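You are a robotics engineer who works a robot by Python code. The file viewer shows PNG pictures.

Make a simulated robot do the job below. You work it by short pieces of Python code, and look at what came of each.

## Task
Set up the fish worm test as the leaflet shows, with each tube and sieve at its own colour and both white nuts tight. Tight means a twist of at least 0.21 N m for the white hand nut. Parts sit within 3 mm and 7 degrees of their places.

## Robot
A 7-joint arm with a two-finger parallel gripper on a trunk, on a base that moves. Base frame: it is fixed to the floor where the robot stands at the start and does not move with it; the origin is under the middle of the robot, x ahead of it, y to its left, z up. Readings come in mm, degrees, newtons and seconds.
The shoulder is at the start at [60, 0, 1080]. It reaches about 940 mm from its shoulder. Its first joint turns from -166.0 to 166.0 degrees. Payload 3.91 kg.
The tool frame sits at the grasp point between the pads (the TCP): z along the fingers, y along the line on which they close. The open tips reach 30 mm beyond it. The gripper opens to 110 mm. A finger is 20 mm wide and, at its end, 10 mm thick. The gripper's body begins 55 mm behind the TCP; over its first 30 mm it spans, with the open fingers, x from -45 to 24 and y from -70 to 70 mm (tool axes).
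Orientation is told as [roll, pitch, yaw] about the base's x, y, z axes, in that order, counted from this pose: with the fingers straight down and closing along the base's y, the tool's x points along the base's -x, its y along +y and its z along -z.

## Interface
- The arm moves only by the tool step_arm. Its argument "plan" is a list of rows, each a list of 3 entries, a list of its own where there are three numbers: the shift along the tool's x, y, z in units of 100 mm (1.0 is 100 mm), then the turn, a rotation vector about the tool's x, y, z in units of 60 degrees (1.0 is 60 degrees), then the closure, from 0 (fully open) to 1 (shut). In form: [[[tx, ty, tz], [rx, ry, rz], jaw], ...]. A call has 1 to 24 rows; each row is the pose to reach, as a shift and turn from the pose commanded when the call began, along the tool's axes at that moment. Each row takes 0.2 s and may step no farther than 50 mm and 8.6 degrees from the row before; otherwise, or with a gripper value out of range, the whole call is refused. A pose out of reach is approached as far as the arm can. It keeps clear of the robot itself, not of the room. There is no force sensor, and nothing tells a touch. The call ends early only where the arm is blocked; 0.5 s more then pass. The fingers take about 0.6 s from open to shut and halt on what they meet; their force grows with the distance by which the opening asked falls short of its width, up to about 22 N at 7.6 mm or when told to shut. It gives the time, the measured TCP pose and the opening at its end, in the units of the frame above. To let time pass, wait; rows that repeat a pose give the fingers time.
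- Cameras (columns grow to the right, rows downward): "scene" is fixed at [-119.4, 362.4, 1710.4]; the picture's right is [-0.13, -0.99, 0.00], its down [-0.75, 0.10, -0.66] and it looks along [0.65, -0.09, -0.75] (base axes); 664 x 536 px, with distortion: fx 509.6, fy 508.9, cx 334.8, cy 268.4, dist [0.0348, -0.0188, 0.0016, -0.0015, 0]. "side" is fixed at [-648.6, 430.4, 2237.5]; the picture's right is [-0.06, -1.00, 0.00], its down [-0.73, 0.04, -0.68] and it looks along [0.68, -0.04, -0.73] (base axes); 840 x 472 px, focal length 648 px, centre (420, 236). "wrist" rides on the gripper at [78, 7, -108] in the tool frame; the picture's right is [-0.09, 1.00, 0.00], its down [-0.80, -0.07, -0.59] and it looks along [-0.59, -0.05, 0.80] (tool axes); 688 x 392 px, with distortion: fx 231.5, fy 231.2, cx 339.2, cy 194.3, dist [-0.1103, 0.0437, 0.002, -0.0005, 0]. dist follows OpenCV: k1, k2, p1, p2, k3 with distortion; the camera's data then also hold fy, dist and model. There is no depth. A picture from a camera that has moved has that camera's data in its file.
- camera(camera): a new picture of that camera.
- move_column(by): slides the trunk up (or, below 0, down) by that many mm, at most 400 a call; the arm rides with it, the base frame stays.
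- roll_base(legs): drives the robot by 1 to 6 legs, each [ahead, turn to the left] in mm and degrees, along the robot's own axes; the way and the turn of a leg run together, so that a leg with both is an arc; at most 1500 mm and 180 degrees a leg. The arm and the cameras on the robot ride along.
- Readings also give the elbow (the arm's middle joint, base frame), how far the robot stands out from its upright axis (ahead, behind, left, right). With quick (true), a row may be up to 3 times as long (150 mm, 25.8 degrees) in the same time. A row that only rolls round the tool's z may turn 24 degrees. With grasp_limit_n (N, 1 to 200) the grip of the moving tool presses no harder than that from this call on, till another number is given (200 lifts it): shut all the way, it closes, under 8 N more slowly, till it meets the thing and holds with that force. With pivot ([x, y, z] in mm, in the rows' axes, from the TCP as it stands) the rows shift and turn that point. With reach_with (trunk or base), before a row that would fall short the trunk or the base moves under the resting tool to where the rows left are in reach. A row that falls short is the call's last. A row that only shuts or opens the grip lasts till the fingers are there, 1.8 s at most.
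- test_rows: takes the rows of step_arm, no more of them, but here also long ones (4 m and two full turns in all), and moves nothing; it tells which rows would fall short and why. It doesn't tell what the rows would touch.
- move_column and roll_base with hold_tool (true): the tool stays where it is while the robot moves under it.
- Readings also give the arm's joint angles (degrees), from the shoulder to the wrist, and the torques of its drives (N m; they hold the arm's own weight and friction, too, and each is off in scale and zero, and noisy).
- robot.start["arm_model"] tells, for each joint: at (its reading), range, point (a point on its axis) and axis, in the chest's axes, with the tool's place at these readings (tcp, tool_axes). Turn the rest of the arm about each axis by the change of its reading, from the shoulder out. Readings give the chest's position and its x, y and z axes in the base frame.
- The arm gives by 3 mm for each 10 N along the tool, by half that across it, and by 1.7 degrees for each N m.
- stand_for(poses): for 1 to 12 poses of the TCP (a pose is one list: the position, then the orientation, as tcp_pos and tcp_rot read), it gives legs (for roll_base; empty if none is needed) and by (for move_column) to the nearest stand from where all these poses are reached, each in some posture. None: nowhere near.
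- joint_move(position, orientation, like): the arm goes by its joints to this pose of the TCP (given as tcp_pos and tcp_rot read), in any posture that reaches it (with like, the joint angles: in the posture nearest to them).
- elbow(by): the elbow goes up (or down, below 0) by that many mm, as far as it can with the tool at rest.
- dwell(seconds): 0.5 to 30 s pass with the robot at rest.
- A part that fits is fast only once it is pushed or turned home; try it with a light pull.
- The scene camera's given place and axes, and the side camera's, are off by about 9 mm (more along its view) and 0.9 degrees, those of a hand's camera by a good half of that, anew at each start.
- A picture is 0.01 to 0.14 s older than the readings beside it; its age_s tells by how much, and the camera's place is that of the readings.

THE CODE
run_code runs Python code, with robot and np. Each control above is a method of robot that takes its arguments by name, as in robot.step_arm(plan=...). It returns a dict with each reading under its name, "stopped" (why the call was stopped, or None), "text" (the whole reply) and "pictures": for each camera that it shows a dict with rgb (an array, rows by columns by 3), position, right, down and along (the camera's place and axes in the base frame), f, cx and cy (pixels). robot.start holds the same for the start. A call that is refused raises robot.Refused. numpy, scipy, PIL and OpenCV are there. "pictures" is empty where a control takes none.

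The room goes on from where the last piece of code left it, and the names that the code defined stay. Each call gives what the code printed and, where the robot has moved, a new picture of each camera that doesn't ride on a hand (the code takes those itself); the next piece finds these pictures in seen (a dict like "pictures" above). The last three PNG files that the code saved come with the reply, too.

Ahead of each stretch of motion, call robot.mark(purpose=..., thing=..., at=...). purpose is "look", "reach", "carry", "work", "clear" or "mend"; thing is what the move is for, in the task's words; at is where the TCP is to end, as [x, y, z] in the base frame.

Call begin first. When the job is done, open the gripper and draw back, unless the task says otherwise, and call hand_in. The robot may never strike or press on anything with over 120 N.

Request:
begin()

```text
The code runs in /workdir/runs/start0.
clock: 0.0
tcp_pos: [485.8, -20.5, 1105.1]
tcp_rot: [0.0, 0.0, 0.0]
finger_gap: 110.2
joint angles: [1.2, 9.8, -1.8, 109.4, 0.4, 60.9, -3.1]
joint torques: [0.05, -8.96, -0.86, -4.9, 0.05, 0.07, 0.06]
elbow: [161.5, -3.0, 1448.8]
trunk travel left (down, up): [-525.0, 85.0]
robot x, y, heading: [1.0, -0.1, 0.1]
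stands out: [530.0, 250.0, 258.0, 258.0]
chest position: [-0.4, 1.0, 1079.8]
chest axes: [[1.0, 0.0, 0.0], [0.0, 1.0, -0.0001], [0.0, 0.0001, 1.0]]
at 0 s; pictures: scene, side
```

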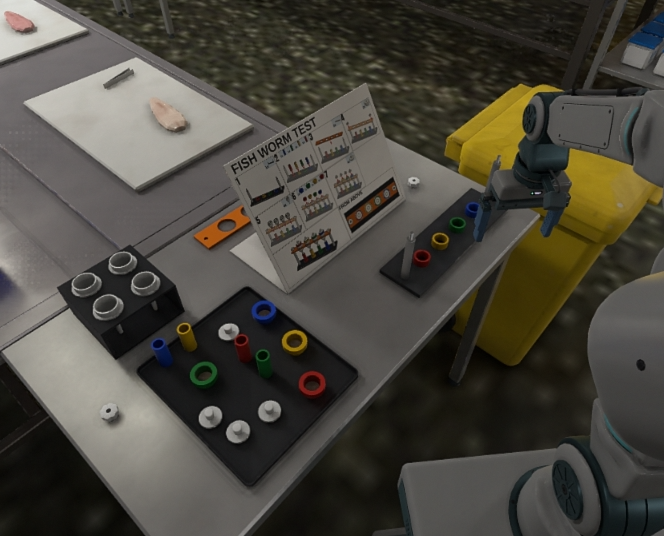

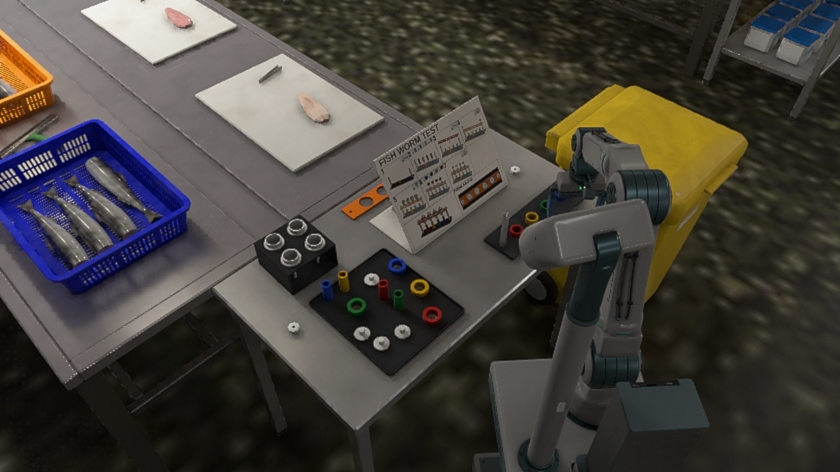

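```python
import cv2, json
from PIL import Image
print(robot.start.keys())
print(robot.start['text'])
print(robot.start['arm_model'])
for k,p in robot.start['pictures'].items():
    print(k,{a:b for a,b in p.items() if a!='rgb'})
r=robot.camera(camera='wrist')
print(r['text'])
w=r['pictures']['wrist']
print({a:b for a,b in w.items() if a!='rgb'})
def crop(rgb,x0,y0,x1,y1,s,name):
    im=Image.fromarray(rgb[y0:y1,x0:x1]).resize((int((x1-x0)*s),int((y1-y0)*s)),Image.LANCZOS)
    im.save(name)
S0=robot.start['pictures']['scene']; D0=robot.start['pictures']['side']; W0=w
crop(S0['rgb'],210,75,420,300,5,'a.png')
crop(w['rgb'],0,0,688,392,2,'w.png')
crop(S0['rgb'],40,230,370,500,4,'b.png')
```

```text
dict_keys(['stopped', 'text', 'clock', 'tcp_pos', 'tcp_rot', 'finger_gap', 'joint angles', 'joint torques', 'elbow', 'trunk travel left (down, up)', 'robot x, y, heading', 'stands out', 'chest position', 'chest axes', 'pictures', 'arm_model'])
clock: 0.0
tcp_pos: [485.8, -20.5, 1105.1]
tcp_rot: [0.0, 0.0, 0.0]
finger_gap: 110.2
joint angles: [1.2, 9.8, -1.8, 109.4, 0.4, 60.9, -3.1]
joint torques: [0.05, -8.96, -0.86, -4.9, 0.05, 0.07, 0.06]
elbow: [161.5, -3.0, 1448.8]
trunk travel left (down, up): [-525.0, 85.0]
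robot x, y, heading: [1.0, -0.1, 0.1]
stands out: [530.0, 250.0, 258.0, 258.0]
chest position: [-0.4, 1.0, 1079.8]
chest axes: [[1.0, 0.0, 0.0], [0.0, 1.0, -0.0001], [0.0, 0.0001, 1.0]]
{'at': [1.2, 9.75, -1.78, 109.37, 0.35, 60.88, -3.13], 'range': [[-164.0, 164.0], [-84.0, 118.0], [-147.0, 147.0], [2.0, 147.0], [-164.0, 164.0], [-115.0, 115.0], [-172.0, 172.0]], 'point': [[60.0, -0.1, -159.9], [60.0, -0.1, 0.1], [79.3, -0.5, 112.4], [161.5, -3.4, 368.2], [277.6, -9.5, 346.7], [485.2, -20.9, 230.9], [485.2, -20.8, 160.9]], 'axis': [[0.0, 0.0001, -1.0], [0.021, 0.9998, 0.0001], [0.1693, -0.0036, 0.9856], [0.0516, 0.9987, -0.0052], [0.8723, -0.0476, -0.4866], [0.0546, 0.9985, 0.0002], [0.0001, 0.0002, -1.0]], 'slides': [False, False, False, False, False, False, False], 'tcp': [485.2, -20.8, 25.9], 'tool_axes': [[-1.0, 0.0001, -0.0001], [0.0001, 1.0, 0.0002], [0.0001, 0.0002, -1.0]]}
scene {'position': array([-119.4,  362.4, 1710.4]), 'right': array([-0.1298, -0.9915,  0.    ]), 'down': array([-0.7463,  0.0977, -0.6584]), 'along': array([ 0.6528, -0.0855, -0.7527]), 'f': 509.6, 'cx': 334.8, 'cy': 268.4, 'fy': 508.9, 'dist': array([ 0.0348, -0.0188,  0.0016, -0.0015,  0.    ]), 'model': 'radial', 'age_s': 0.11}
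wrist {'position': array([ 407.1,  -14. , 1214.7]), 'right': array([8.740e-02, 9.962e-01, 7.000e-04]), 'down': array([ 0.7999, -0.0706,  0.5959]), 'along': array([ 0.5936, -0.0515, -0.8031]), 'f': 231.5, 'cx': 339.2, 'cy': 194.3, 'fy': 231.2, 'dist': array([-0.1103,  0.0437,  0.002 , -0.0005,  0.    ]), 'model': 'radial', 'age_s': 0.08}
side {'position': array([-648.6,  430.4, 2237.5]), 'right': array([-0.0604, -0.9982,  0.    ]), 'down': array([-0.7277,  0.044 , -0.6845]), 'along': array([ 0.6832, -0.0413, -0.729 ]), 'f': 648.4, 'cx': 420.0, 'cy': 236.0, 'age_s': 0.091}
taken
{'position': array([ 407.1,  -14. , 1214.7]), 'right': array([8.740e-02, 9.962e-01, 7.000e-04]), 'down': array([ 0.7999, -0.0706,  0.5959]), 'along': array([ 0.5936, -0.0515, -0.8031]), 'f': 231.5, 'cx': 339.2, 'cy': 194.3, 'fy': 231.2, 'dist': array([-0.1103,  0.0437,  0.002 , -0.0005,  0.    ]), 'model': 'radial', 'age_s': 0.08}
at 0 s; pictures: a.png, w.png, b.png
```

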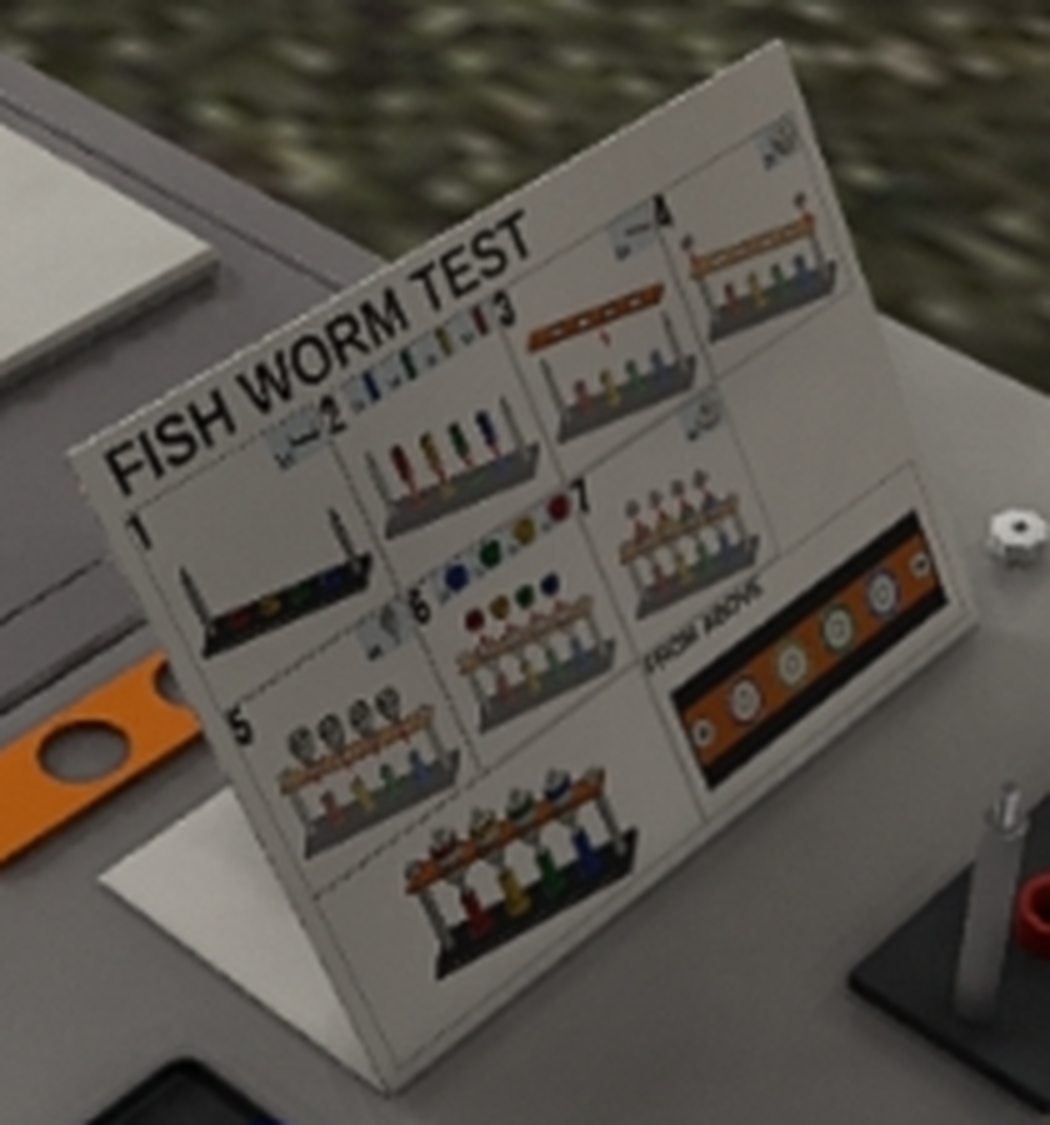

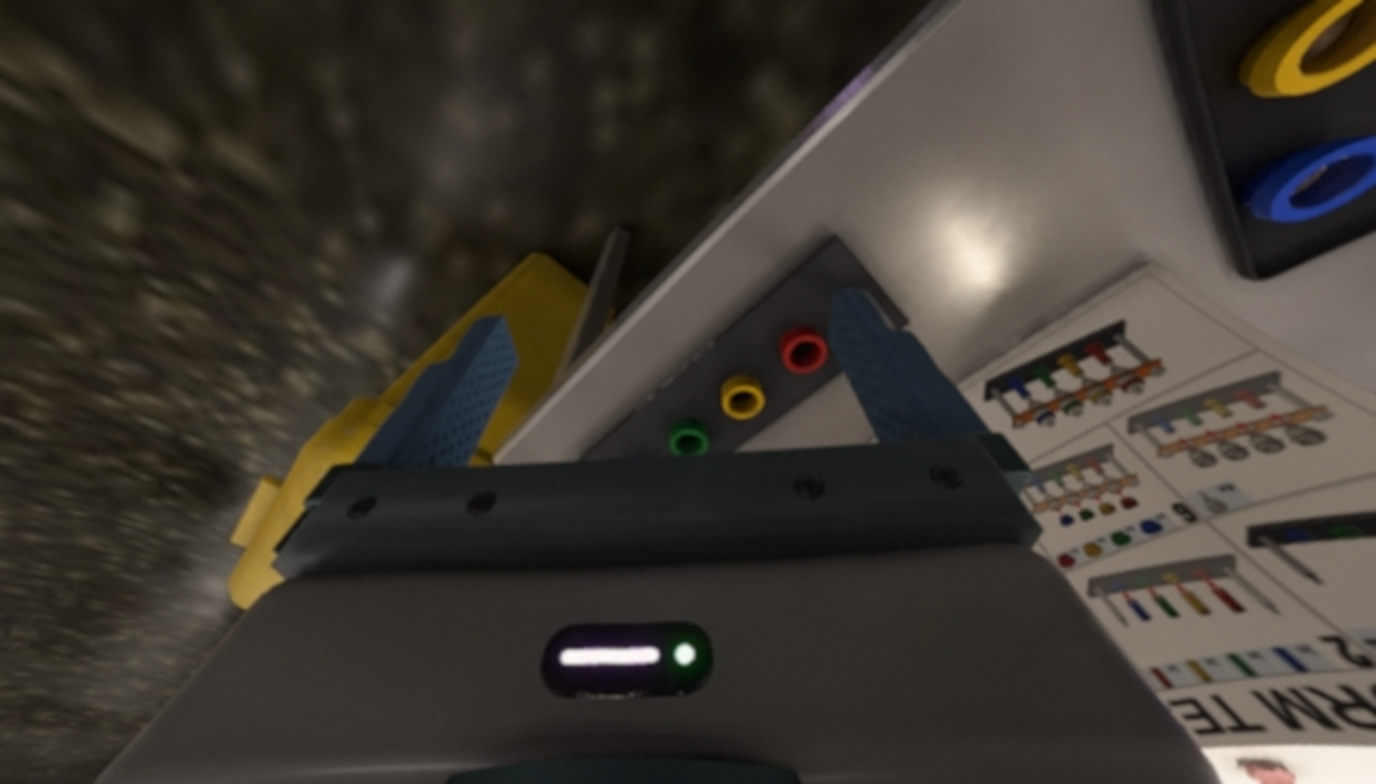

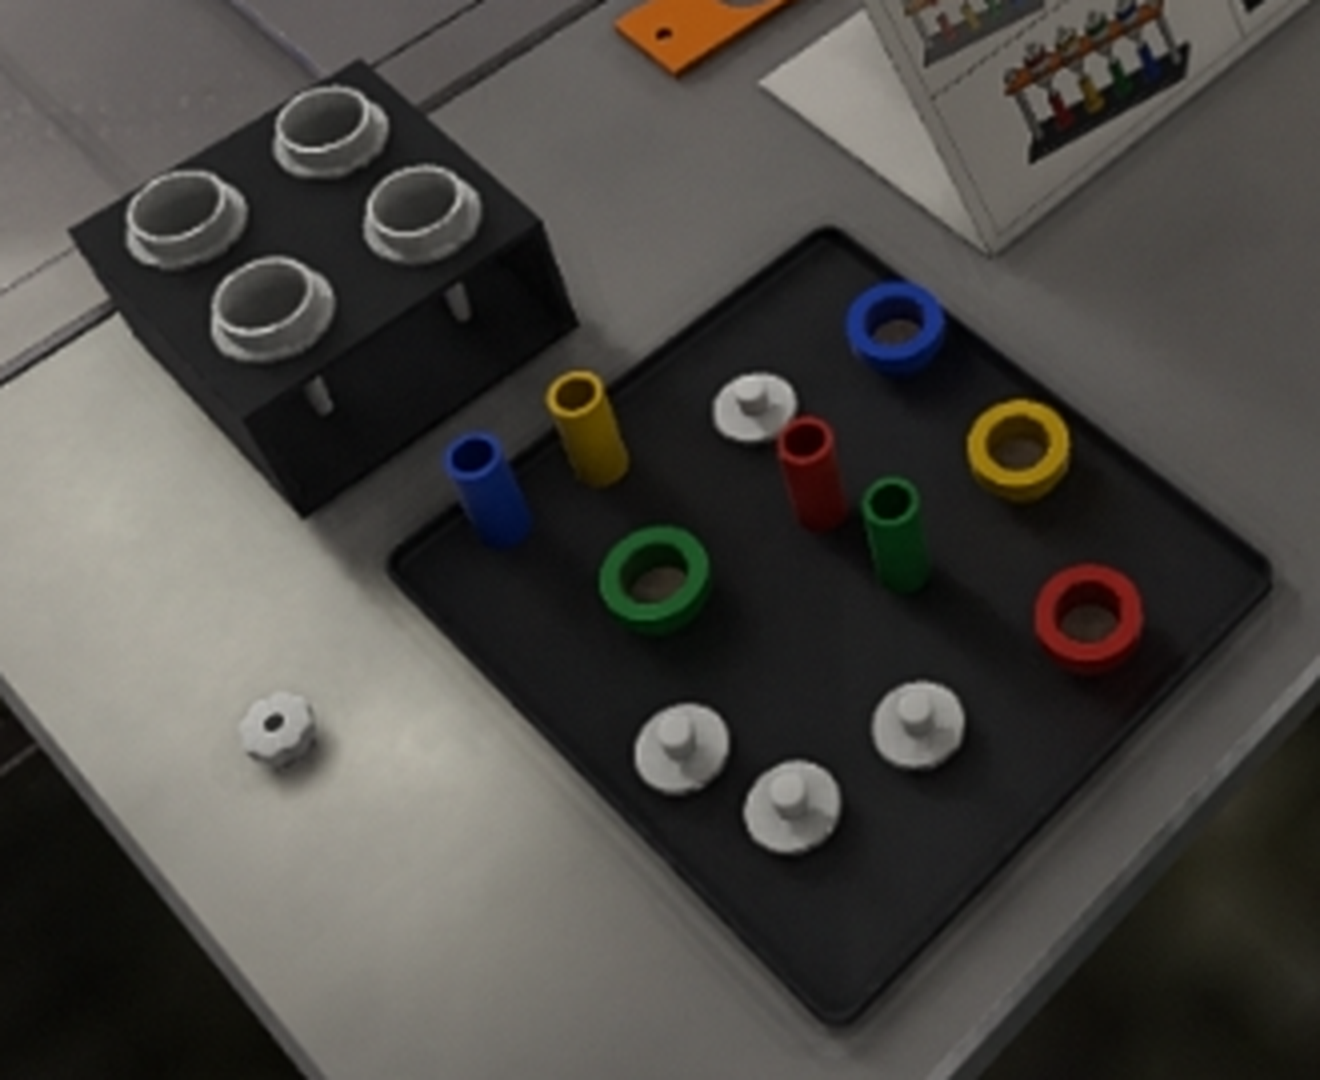

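```python
def gam(rgb,g=0.7):
    return (255*(rgb/255.)**g).astype(np.uint8)
crop(gam(S0['rgb']),370,160,550,310,7,'a.png')
crop(gam(D0['rgb']),240,80,580,380,4,'b.png')
crop(gam(S0['rgb']),180,190,290,280,9,'c.png')
```

```text
at 0 s; pictures: a.png, b.png, c.png
```

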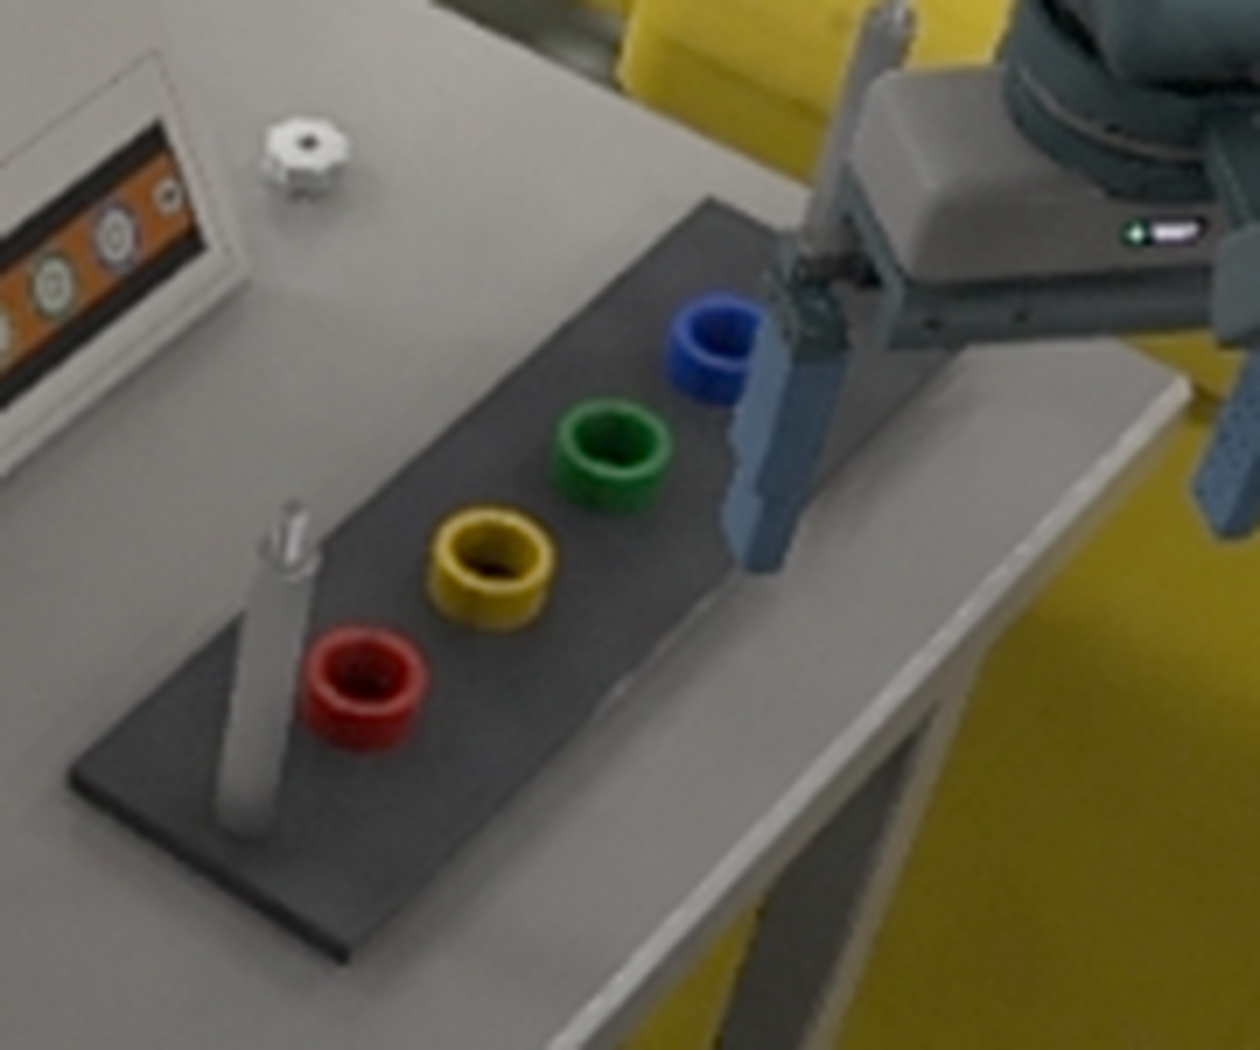

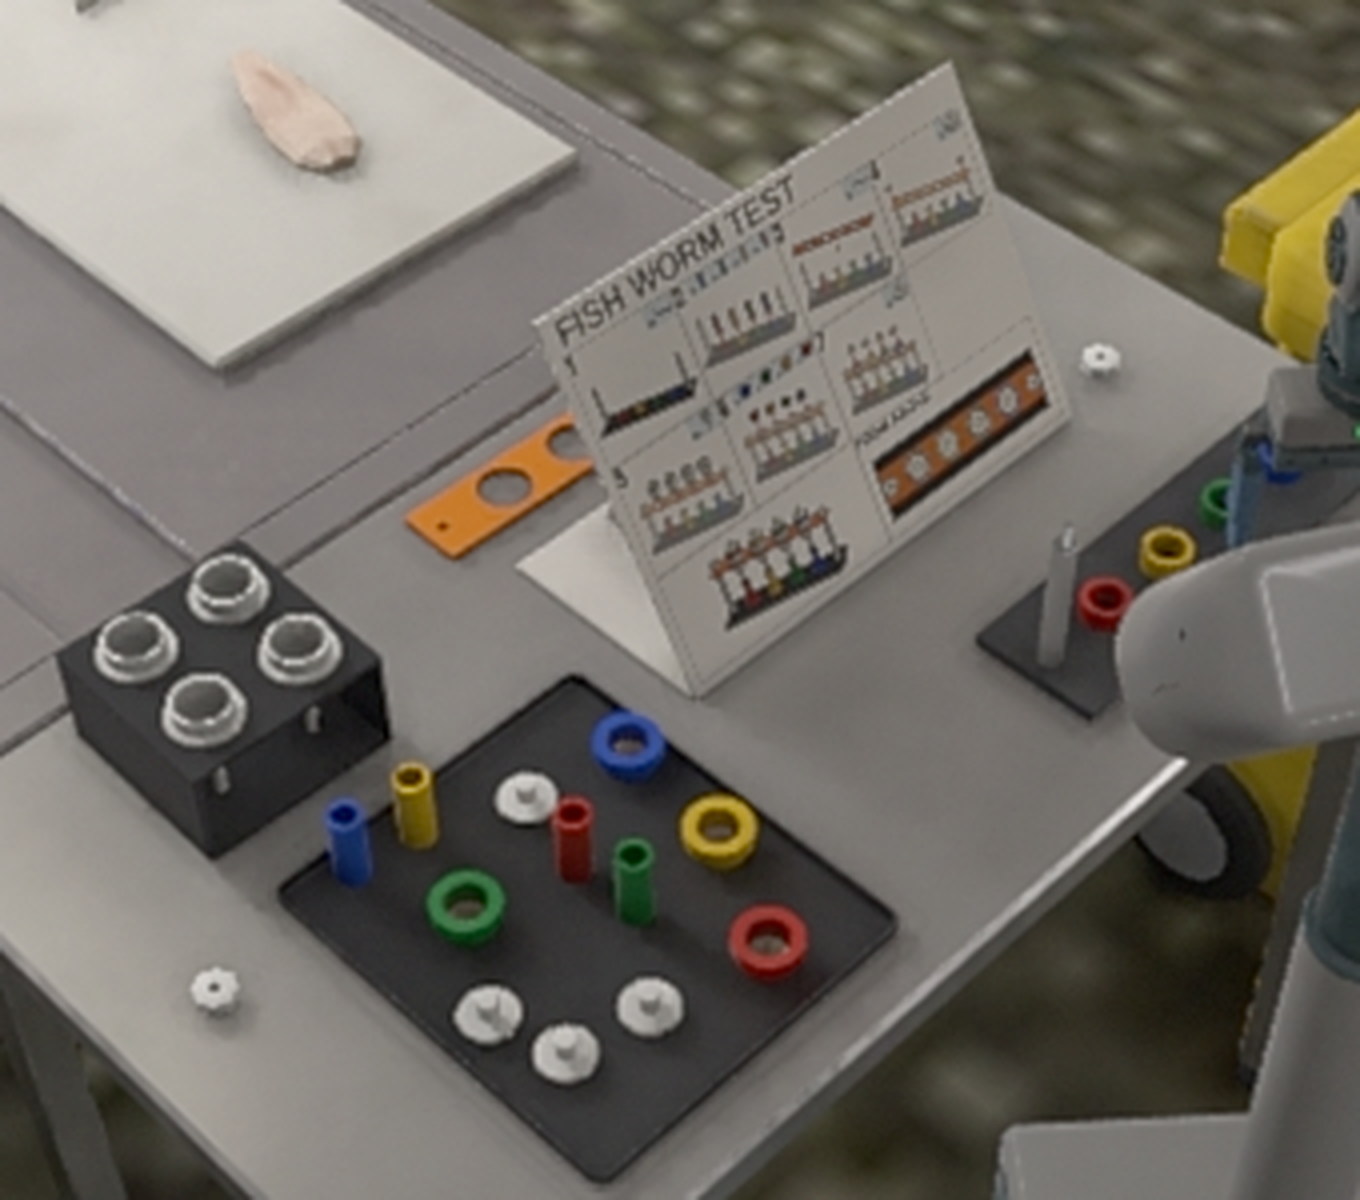

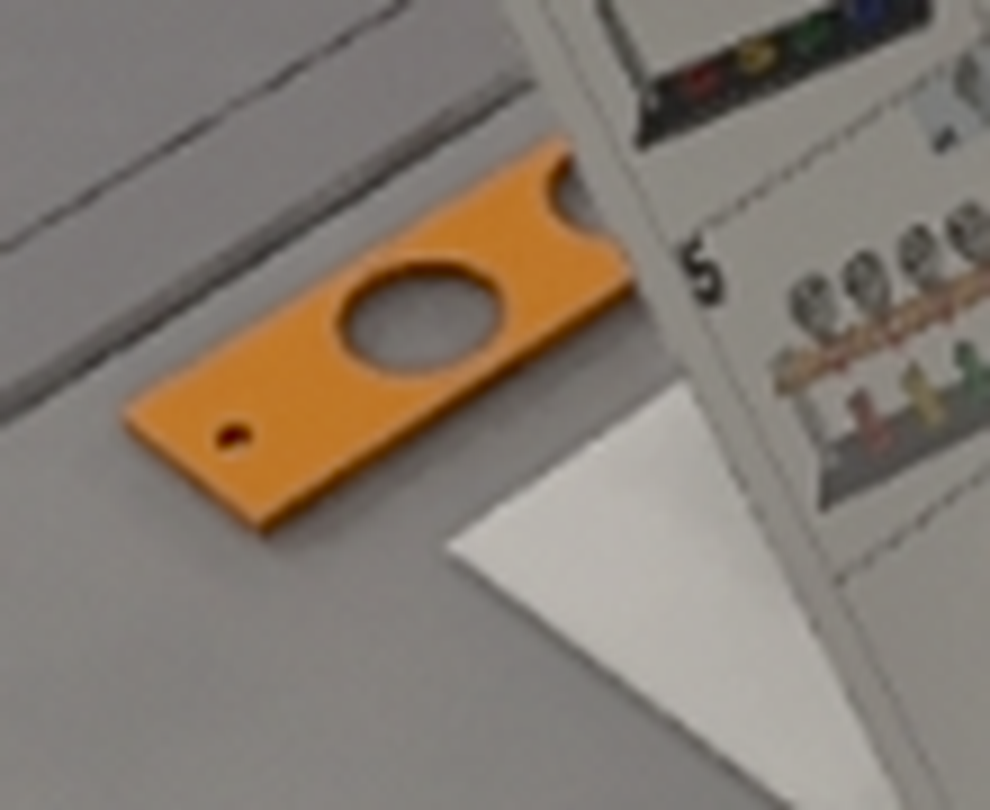

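```python
from scipy.spatial.transform import Rotation as Rot
from scipy.optimize import least_squares
def Kof(c): return np.array([[c['f'],0,c['cx']],[0,c.get('fy',c['f']),c['cy']],[0,0,1.]])
def Dof(c): return np.array(c.get('dist',np.zeros(5)),float)
def Rof(c):
    R=np.array([c['right'],c['down'],c['along']],float)
    u,s,vt=np.linalg.svd(R); return u@vt
def proj(c,P):
    P=np.atleast_2d(np.array(P,float))
    q=(P-c['position'])@Rof(c).T
    x=q[:,0]/q[:,2]; y=q[:,1]/q[:,2]; k1,k2,p1,p2,k3=Dof(c); r2=x*x+y*y
    f=1+k1*r2+k2*r2**2+k3*r2**3
    xd=x*f+2*p1*x*y+p2*(r2+2*x*x); yd=y*f+p1*(r2+2*y*y)+2*p2*x*y
    return np.stack([c['f']*xd+c['cx'],c.get('fy',c['f'])*yd+c['cy']],1)
def ray(c,uv):
    uv=np.atleast_2d(np.array(uv,float))
    n=cv2.undistortPointsIter(uv.reshape(-1,1,2),Kof(c),Dof(c),None,None,(cv2.TERM_CRITERIA_COUNT|cv2.TERM_CRITERIA_EPS,100,1e-9)).reshape(-1,2)
    d=np.c_[n,np.ones(len(n))]@Rof(c)
    return d/np.linalg.norm(d,axis=1)[:,None]
def onz(c,uv,z):
    d=ray(c,uv); t=(z-c['position'][2])/d[:,2]
    return (c['position']+d*t[:,None]).squeeze()
def tri(obs):
    A=np.zeros((3,3));b=np.zeros(3)
    for c,uv in obs:
        d=ray(c,uv)[0]; M=np.eye(3)-np.outer(d,d); A+=M;b+=M@c['position']
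    P=np.linalg.solve(A,b)
    return P,[np.round(proj(c,P)[0]-uv,1) for c,uv in obs]
np.set_printoptions(precision=1,suppress=True,linewidth=150)
def cp(x0,y0,s): return lambda u,v:np.array([x0+(u+.5)/s-.5,y0+(v+.5)/s-.5])
sa=cp(370,160,7); sb=cp(40,230,4); sc=cp(180,190,9); sl=cp(210,75,5); db=cp(240,80,4); wb=cp(0,0,2)
pts={
'sockR':[(S0,sa(366,673)),(D0,db(1105,597)),(W0,wb(805,351))],
'sockY':[(S0,sa(493,553)),(D0,db(1167,546)),(W0,wb(743,398))],
'sockG':[(S0,sa(613,440)),(W0,wb(688,441))],
'baseC1':[(S0,sa(70,772)),(D0,db(977,637)),(W0,wb(908,323))],
'baseC2':[(S0,sa(345,952)),(D0,db(1092,712)),(W0,wb(836,237))],
'post1top':[(S0,sa(294,510)),(D0,db(1069,527))],
'nut2':[(S0,sa(307,143)),(D0,db(1100,356))],
'nut1':[(S0,sb(275,722)),(D0,db(214,987))],
'tubeB':[(S0,sb(474,453)),(D0,db(344,812))],
'tubeY':[(S0,sb(576,391)),(D0,db(411,774))],
'tubeR':[(S0,sb(806,438)),(D0,db(573,809))],
'tubeG':[(S0,sb(891,499)),(D0,db(634,852))],
'svB':[(S0,sb(895,319)),(D0,db(628,739)),(W0,wb(1325,178))],
'svY':[(S0,sb(1019,441)),(D0,db(719,825))],
'svR':[(S0,sb(1089,610)),(D0,db(768,937))],
'svG':[(S0,sb(655,573)),(D0,db(466,901))],
'lid1':[(S0,sb(752,391)),(D0,db(525,789))],
'lid2':[(S0,sb(915,706)),(D0,db(650,997))],
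'lid3':[(S0,sb(788,789)),(D0,db(565,1043))],
'lid4':[(S0,sb(677,730)),(D0,db(487,1003))],
'f1':[(S0,sb(327,118)),(D0,db(227,577))],
'f2':[(S0,sb(419,199)),(D0,db(299,637))],
'f3':[(S0,sb(267,292)),(D0,db(202,698))],
'f4':[(S0,sb(180,204)),(D0,db(133,636))],
'barhole':[(S0,sc(234,436)),(D0,db(443,526))],
'barbig':[(S0,sc(421,317)),(D0,db(504,487))],
'barc1':[(S0,sc(123,412)),(D0,db(406,517))],
'barc2':[(S0,sc(262,524)),(D0,db(455,554))],
'leafTL':[(S0,sl(68,455)),(D0,db(533,321))],
'leafTR':[(S0,sl(780,40)),(D0,db(950,62))],
'leafBL':[(S0,sl(390,1095)),(D0,db(695,696)),(W0,wb(1150,258))],
'leafBR':[(S0,sl(978,625)),(D0,db(1073,420))],
'leafFoot':[(S0,sl(98,878)),(D0,db(516,567))],
'trayN':[(S0,sb(828,226)),(D0,db(577,675)),(W0,wb(1250,278))],
'trayE':[(S0,sb(1273,575)),(D0,db(897,920))],
'trayS':[(S0,sb(835,1025)),(D0,db(601,1180))],
'trayW':[(S0,sb(387,565)),(D0,db(278,892))],
}
for k,o in pts.items():
    P,e=tri(o); print(k,P,e)
```

```text
sockR [618.3  74.5 886.5] [array([-1.2, -3.7]), array([1. , 2.6]), array([ 0.4, -0.5])]
sockY [661.4  22.1 890.7] [array([-1.1, -3.8]), array([1.1, 3. ]), array([ 0.6, -0. ])]
sockG [703.2 -31.9 889.6] [array([-0.4, -2. ]), array([-0.4, -2.5])]
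baseC1 [608.9 168.8 863.5] [array([-0.8, -3.7]), array([0.3, 1.9]), array([-0.3, -1.6])]
baseC2 [529.5  98.  862.6] [array([-0.4, -4.6]), array([0.2, 3. ]), array([ 0.2, -1. ])]
post1top [ 524.8  135.5 1055.6] [array([ 0.4, -3.2]), array([-0.4,  2.2])]
nut2 [854.2  41.7 907.1] [array([-1.6, -3.6]), array([1.1, 2.9])]
nut1 [322.6 692.8 890.2] [array([0.4, 0.5]), array([-0.2, -0.3])]
tubeB [416.6 608.4 940.1] [array([-0.3, -0.5]), array([0.2, 0.3])]
tubeY [442.2 565.5 943.8] [array([-0.5, -0.7]), array([0.3, 0.5])]
tubeR [384.2 459.9 971.3] [array([-0.8, -0.7]), array([0.5, 0.5])]
tubeG [344.5 423.7 976.9] [array([-0.4, -0.2]), array([0.3, 0.2])]
svB [513.9 424.5 880.1] [array([ 0.4, -1.4]), array([0. , 1.8]), array([1.4, 1.2])]
svY [380.2 369.1 955. ] [array([-0.4, -0.1]), array([0.3, 0.1])]
svR [299.7 345.2 944.3] [array([0.5, 0.1]), array([-0.3, -0.1])]
svG [358.  531.5 917.8] [array([-0.3, -0.2]), array([0.2, 0.2])]
lid1 [463.3 494.  898.7] [array([-0.4, -0.4]), array([0.3, 0.3])]
lid2 [279.5 420.  917. ] [array([1. , 0.4]), array([-0.7, -0.3])]
lid3 [252.5 473.  912. ] [array([1. , 0.5]), array([-0.7, -0.4])]
lid4 [285.9 519.8 909.8] [array([0.5, 0.3]), array([-0.3, -0.2])]
f1 [621.7 696.3 950.8] [array([-0.1, -0.8]), array([0.1, 0.6])]
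f2 [553.9 642.1 959.3] [array([-0.2, -0.8]), array([0.1, 0.5])]
f3 [503.4 703.2 960.3] [array([-0. , -0.1]), array([0. , 0.1])]
f4 [568.8 755.5 953.6] [array([-0., -0.]), array([0., 0.])]
barhole [780.4 558.4 834.7] [array([-0.1, -1. ]), array([0. , 0.8])]
barbig [845.3 513.  811.3] [array([ 0., -1.]), array([-0.1,  0.8])]
barc1 [786.6 586.4 840.6] [array([-0.1, -0.8]), array([0. , 0.6])]
barc2 [733.5 547.3 849.3] [array([-0.3, -1.4]), array([0.1, 1.1])]
leafTL [ 749.5  478.  1063.5] [array([ 0.2, -0.4]), array([-0.2,  0.3])]
leafTR [1018.1  145.8 1077.1] [array([-3.2, -1. ]), array([2.5, 0.9])]
leafBL [569.7 374.5 856.2] [array([-0.2, -2.2]), array([0.4, 2.2]), array([0.7, 0.8])]
leafBR [797.8  72.  894.2] [array([-0.9, -3.4]), array([0.6, 2.7])]
leafFoot [732.  502.3 835.3] [array([-0.3, -1.1]), array([0.1, 0.9])]
trayN [594.  459.  861.3] [array([ 0.4, -0.9]), array([-0.2,  1.3]), array([0.7, 0.9])]
trayE [302.3 266.5 951.4] [array([ 1. , -0.1]), array([-0.7,  0.1])]
trayS [158.  454.9 908.7] [array([1.8, 0.6]), array([-1.1, -0.5])]
trayW [394.1 656.1 890.7] [array([0.1, 0.1]), array([-0. , -0.1])]
at 0 s; pictures: none, as the robot has not moved
```

```python
am=robot.start['arm_model']
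ch=np.array(robot.start['chest position'])
def draw(c,P,s=2,box=None,g=0.7,name='a.png',lines=(),labels=None):
    rgb=gam(c['rgb'],g)
    if box is None: box=(0,0,rgb.shape[1],rgb.shape[0])
    x0,y0,x1,y1=box
    im=np.array(Image.fromarray(rgb).crop(box).resize((int((x1-x0)*s),int((y1-y0)*s)),Image.BICUBIC))
    f=lambda uv:(uv-np.array([x0,y0])+.5)*s-.5
    if len(P):
        for i,uv in enumerate(f(proj(c,P))):
            if np.abs(uv).max()<1e4:
                cv2.circle(im,tuple(np.round(uv).astype(int).tolist()),3,(255,0,255),-1)
                if labels: cv2.putText(im,str(labels[i]),tuple(np.round(uv+4).astype(int).tolist()),0,0.5,(255,0,255),1)
    for L in lines:
        uv=f(proj(c,L))
        cv2.polylines(im,[np.round(uv*16).astype(np.int32)],False,(0,255,255),1,cv2.LINE_AA,4)
    if name: Image.fromarray(im).save(name)
    return im
P=np.array(am['point']+[am['tcp']])+ch
sq=lambda z:[[250,258,z],[250,-258,z],[-250,-258,z],[-250,258,z],[250,258,z]]
draw(D0,P,3,(420,100,760,472),lines=[sq(300),[[0,0,0],[0,0,1700]]],name='a.png',labels=list(range(8)))
draw(S0,P,2,lines=[sq(300),[[0,0,0],[0,0,1500]]],name='b.png',labels=list(range(8)))
for nm,c,uv in [('tabFR',S0,sa(1185,385)),('edge',S0,sa(560,1040)),('edge',S0,(245,535)),('tabBL',S0,(2,351)),('tabFL',D0,(357,428)),('tabBL',D0,(214,289)),('edge',D0,db(1180,760)),('wedge',W0,wb(505,452)),('wedge',W0,wb(955,5))]:
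    print(nm,onz(c,uv,855))
```

```text
tabFR [ 731.9 -253.1  855. ]
edge [482.3  42.2 855. ]
edge [106.6 470.  855. ]
tabBL [496.4 928.9 855. ]
tabFL [ 54.2 532.3 855. ]
tabBL [483.7 922.5 855. ]
edge [499.4  40.7 855. ]
wedge [ 741.6 -234.2  855. ]
wedge [388.4 161.7 855. ]
at 0 s; pictures: a.png, b.png
```

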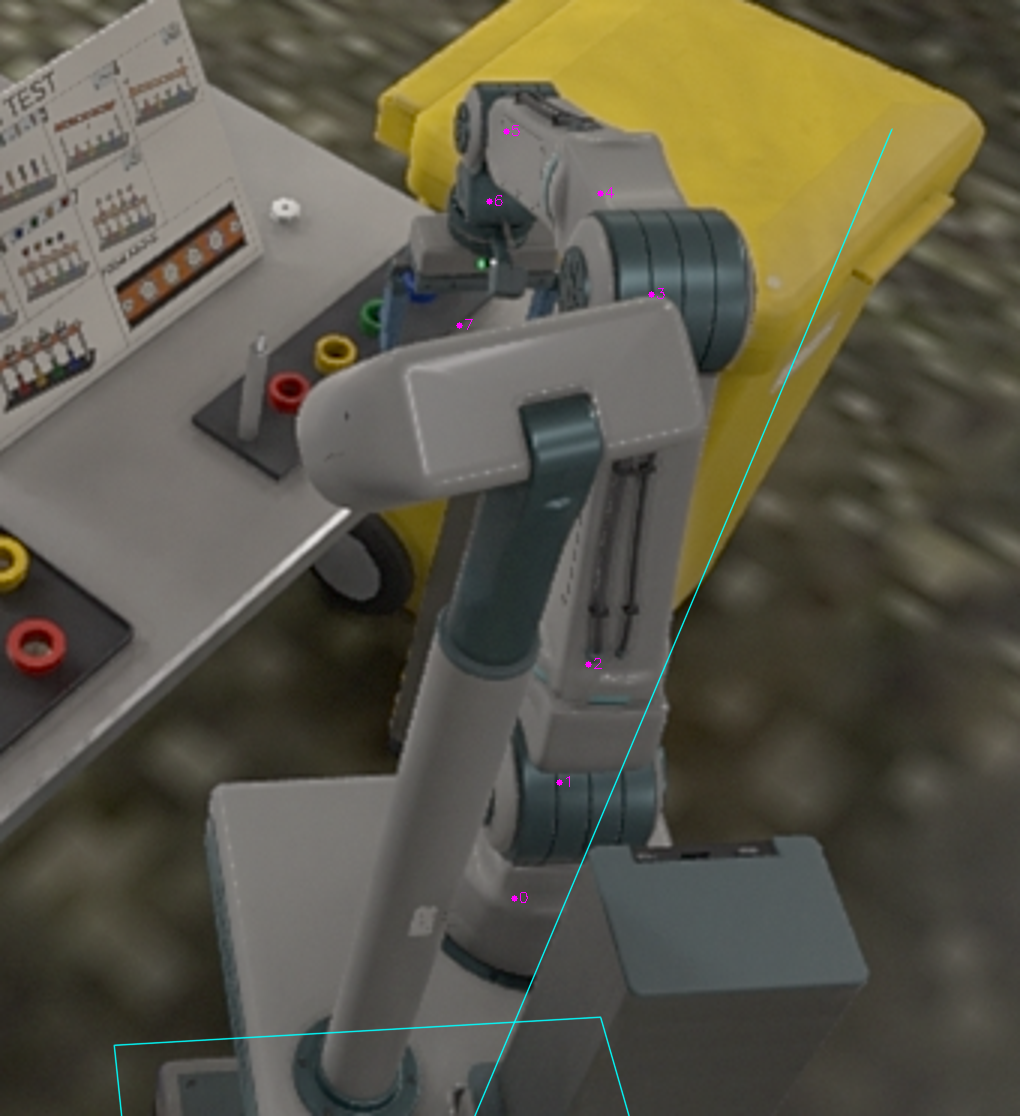

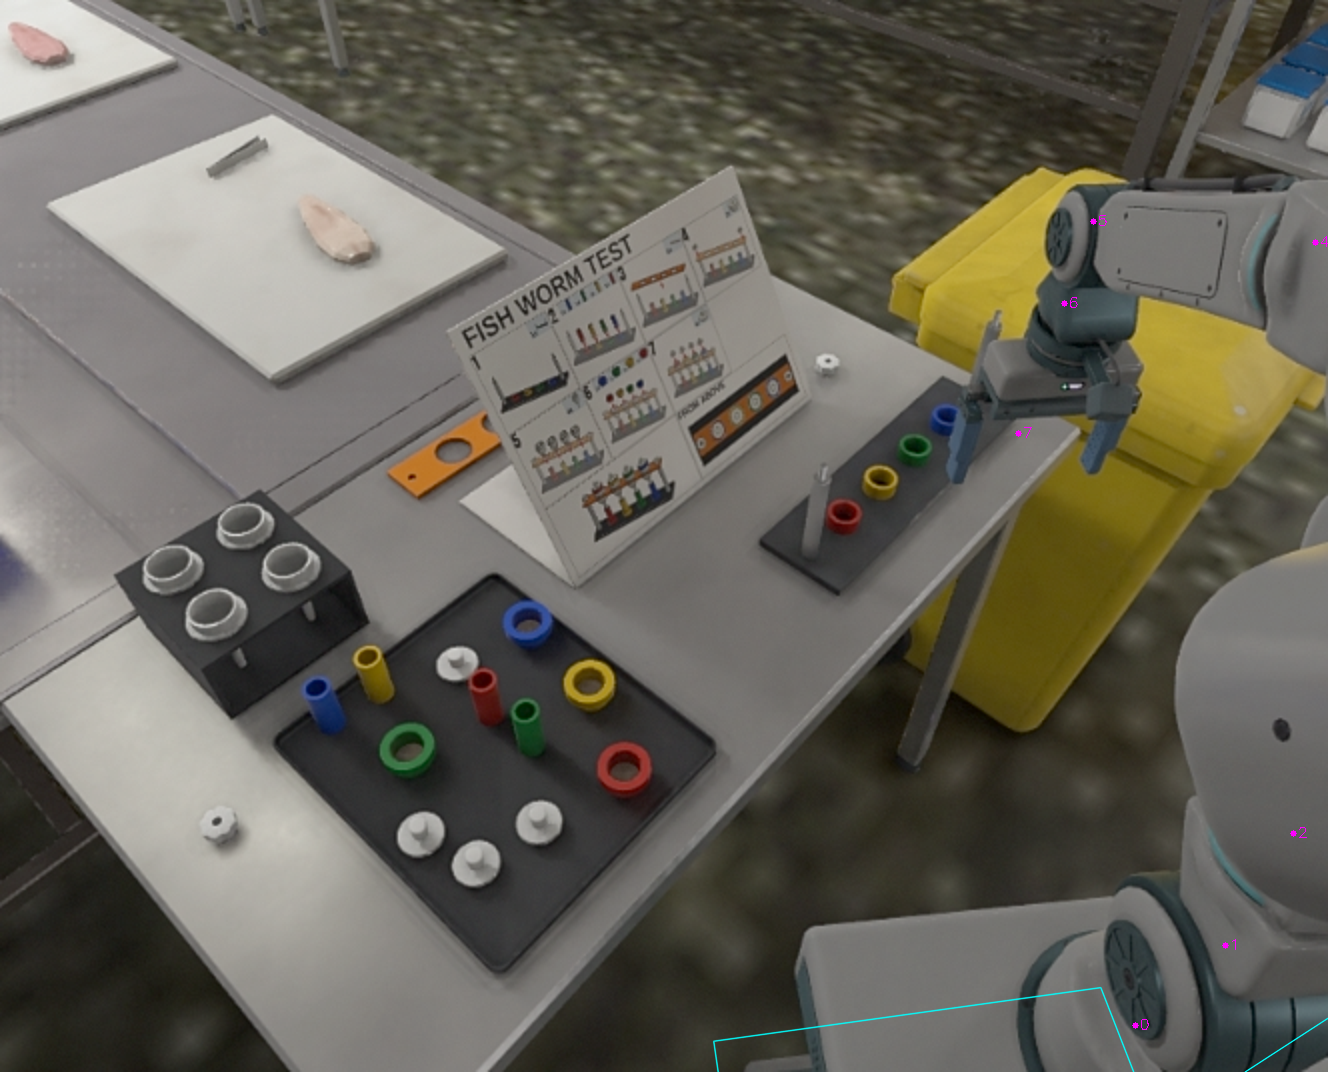

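```python
def adj(c,p):
    d=dict(c); R=Rof(c)@Rot.from_rotvec(np.radians(p[3:6])).as_matrix().T
    d['position']=c['position']+p[:3]; d['right'],d['down'],d['along']=R; return d
grp={'sock':['sockR','sockY','sockG'],'base':['baseC1','baseC2'],'nut':['nut1','nut2'],'tube':['tubeB','tubeY','tubeR','tubeG'],'sv':['svB','svY','svR','svG'],
'lid':['lid1','lid2','lid3','lid4'],'f':['f1','f2','f3','f4'],'bar':['barhole','barbig','barc1','barc2'],'lt':['leafTL','leafTR'],'tab':['leafBL','leafBR','leafFoot'],'tray':['trayN','trayE','trayS','trayW'],'post':['post1top']}
names=list(pts); gi={n:i for i,(g,l) in enumerate(grp.items()) for n in l}
x0=np.r_[np.zeros(18),np.array([tri(pts[n])[0][:2] for n in names]).ravel(),[np.mean([tri(pts[n])[0][2] for n in l]) for l in grp.values()]]
def unpack(x):
    cams={id(S0):adj(S0,x[:6]),id(D0):adj(D0,x[6:12]),id(W0):adj(W0,x[12:18])}
    xy=x[18:18+2*len(names)].reshape(-1,2); z=x[18+2*len(names):]
    return cams,{n:np.r_[xy[i],z[gi[n]]] for i,n in enumerate(names)}
def res(x):
    cams,Pp=unpack(x); r=[x[0:3]/6,x[3:6]/.55,x[6:9]/6,x[9:12]/.55,x[12:15]/3,x[15:18]/.3]
    for n in names:
        for c,uv in pts[n]: r.append((proj(cams[id(c)],Pp[n])[0]-uv)/0.5)
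    r.append([(Pp['baseC1'][2]-Pp['leafBL'][2]-7)/3,(Pp['trayN'][2]-Pp['leafBL'][2]-8)/4])
    # finger tips
    r.append((proj(cams[id(S0)],[485.8,-20.5+60,1075.1])[0]-sa(757,560))/1.5)
    r.append((proj(cams[id(S0)],[485.8,-20.5-60,1075.1])[0]-sa(1222,520))/1.5)
    return np.concatenate(r)
sol=least_squares(res,x0,loss='soft_l1'); cams,PP=unpack(sol.x)
print(np.round(sol.x[:18],2).tolist(),sol.cost)
S1,D1,W1=cams[id(S0)],cams[id(D0)],cams[id(W0)]
H=np.radians(41.7); U=np.array([np.sin(H),-np.cos(H),0]); V=np.array([np.cos(H),np.sin(H),0])
uv_=lambda P:np.array([P@U,P@V,P[2]])
for n in names: print(n,PP[n],uv_(PP[n]))
zt=PP['leafBL'][2]
for nm,c,uv in [('tabFR',S1,sa(1185,385)),('edge',S1,sa(560,1040)),('edge',S1,(245,535)),('tabBL',S1,(2,351)),('tabFL',D1,(357,428)),('tabBL',D1,(214,289)),('edge',D1,db(1180,760)),('wedge',W1,wb(505,452)),('wedge',W1,wb(955,5))]:
    print(nm,uv_(onz(c,uv,zt)))
print('deck',tri([(S1,np.array([403,465.])),(D1,np.array([492,362.]))]))
for z in (780,800,830,860,880): print(z,onz(S1,(403,465),z),onz(D1,(492,362),z),onz(D1,(420+515/3,100+975/3),z))
```

```text
[7.72, -2.98, -1.75, -0.38, -0.12, 1.2, -1.29, 3.97, 1.55, 0.18, 0.08, -0.11, 2.8, 2.84, 1.68, 0.13, -0.22, 0.06] 19.00288853723334
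sockR [628.4  79.7 881.5] [358.5 522.2 881.5]
sockY [675.9  26.2 881.5] [430.  522.1 881.5]
sockG [724.5 -27.8 881.5] [502.7 522.4 881.5]
baseC1 [615.6 175.  861.2] [278.8 576.  861.2]
baseC2 [536.3 103.1 861.2] [279.8 469.  861.2]
post1top [597.  121.9 988.3] [306.2 526.8 988.3]
nut2 [910.4  36.  864.6] [578.8 703.7 864.6]
nut1 [338.2 703.6 864.6] [-300.4  720.6  864.6]
tubeB [434.2 617.8 917.1] [-172.5  735.2  917.1]
tubeY [463.7 575.  917.1] [-120.8  728.7  917.1]
tubeR [426.2 468.5 917.1] [-66.3 629.9 917.1]
tubeG [389.  430.2 917.1] [-62.4 576.6 917.1]
svB [517.  430.  879.8] [ 22.9 672.1 879.8]
svY [438.1 372.1 879.8] [ 13.6 574.7 879.8]
svR [344.4 345.9 879.8] [-29.2 487.2 879.8]
svG [385.  540.8 879.8] [-147.7  647.2  879.8]
lid1 [492.9 502.8 862.9] [-47.5 702.4 862.9]
lid2 [314.7 425.4 862.9] [-108.3  518.   862.9]
lid3 [282.4 480.6 862.9] [-170.9  530.5  862.9]
lid4 [315.4 529.5 862.9] [-185.6  587.7  862.9]
f1 [620.4 702.2 950.6] [-111.6  930.4  950.6]
f2 [561.3 649.9 950.6] [-111.9  851.4  950.6]
f3 [510.8 711.3 950.6] [-191.3  854.6  950.6]
f4 [570.  762.  950.6] [-189.8  932.5  950.6]
barhole [754.2 561.5 861. ] [ 82.5 936.6 861. ]
barbig [793.9 515.1 861. ] [143.5 935.4 861. ]
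barc1 [765.8 590.1 861. ] [ 68.9 964.4 861. ]
barc2 [722.3 552.6 861. ] [ 68.  906.9 861. ]
leafTL [ 694.8  480.4 1107.6] [ 103.5  838.3 1107.6]
leafTR [ 974.2  164.7 1107.6] [ 525.   836.9 1107.6]
leafBL [573.8 380.7 855.2] [ 97.5 681.7 855.2]
leafBR [846.8  68.5 855.2] [512.1 677.8 855.2]
leafFoot [714.  507.1 855.2] [ 96.4 870.4 855.2]
trayN [597.6 465.3 861.3] [ 50.1 755.7 861.3]
trayE [364.2 258.7 861.3] [ 49.1 444.1 861.3]
trayS [182.5 460.3 861.3] [-222.3  442.5  861.3]
trayW [414.3 668.  861.3] [-223.1  753.6  861.3]
tabFR [688.4 402.  855.2]
edge [298.1 403.3 855.2]
edge [-272.4  394.5  855.2]
tabBL [-367.8  985.2  855.2]
tabFL [-368.5  397.3  855.2]
tabBL [-372.7  978.5  855.2]
edge [293.4 400.4 855.2]
wedge [670.5 404.5 855.2]
wedge [136.9 403.5 855.2]
deck (array([169.9, 216.8, 912.9]), [array([ 0.2, -0.1]), array([-0.2,  0. ])])
780 [216.9 193.4 780. ] [252.1 194.5 780. ] [ 61.2 -21.6 780. ]
800 [209.8 196.9 800. ] [239.8 197.8 800. ] [ 51.4 -15.4 800. ]
830 [199.2 202.3 830. ] [221.2 202.8 830. ] [ 36.8  -6.  830. ]
860 [188.6 207.7 860. ] [202.7 207.7 860. ] [ 22.2   3.4 860. ]
880 [181.5 211.2 880. ] [190.3 211.  880. ] [ 12.4   9.6 880. ]
at 0 s; pictures: none, as the robot has not moved
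```

```python
a=draw(S1,[],7,(360,430,500,536),g=0.55,name='a.png')
a=draw(D1,[],7,(460,345,620,472),g=0.55,name='b.png')
a=draw(S1,[],5,(460,70,664,260),g=0.6,name='c.png')
```

```text
at 0 s; pictures: a.png, b.png, c.png
```

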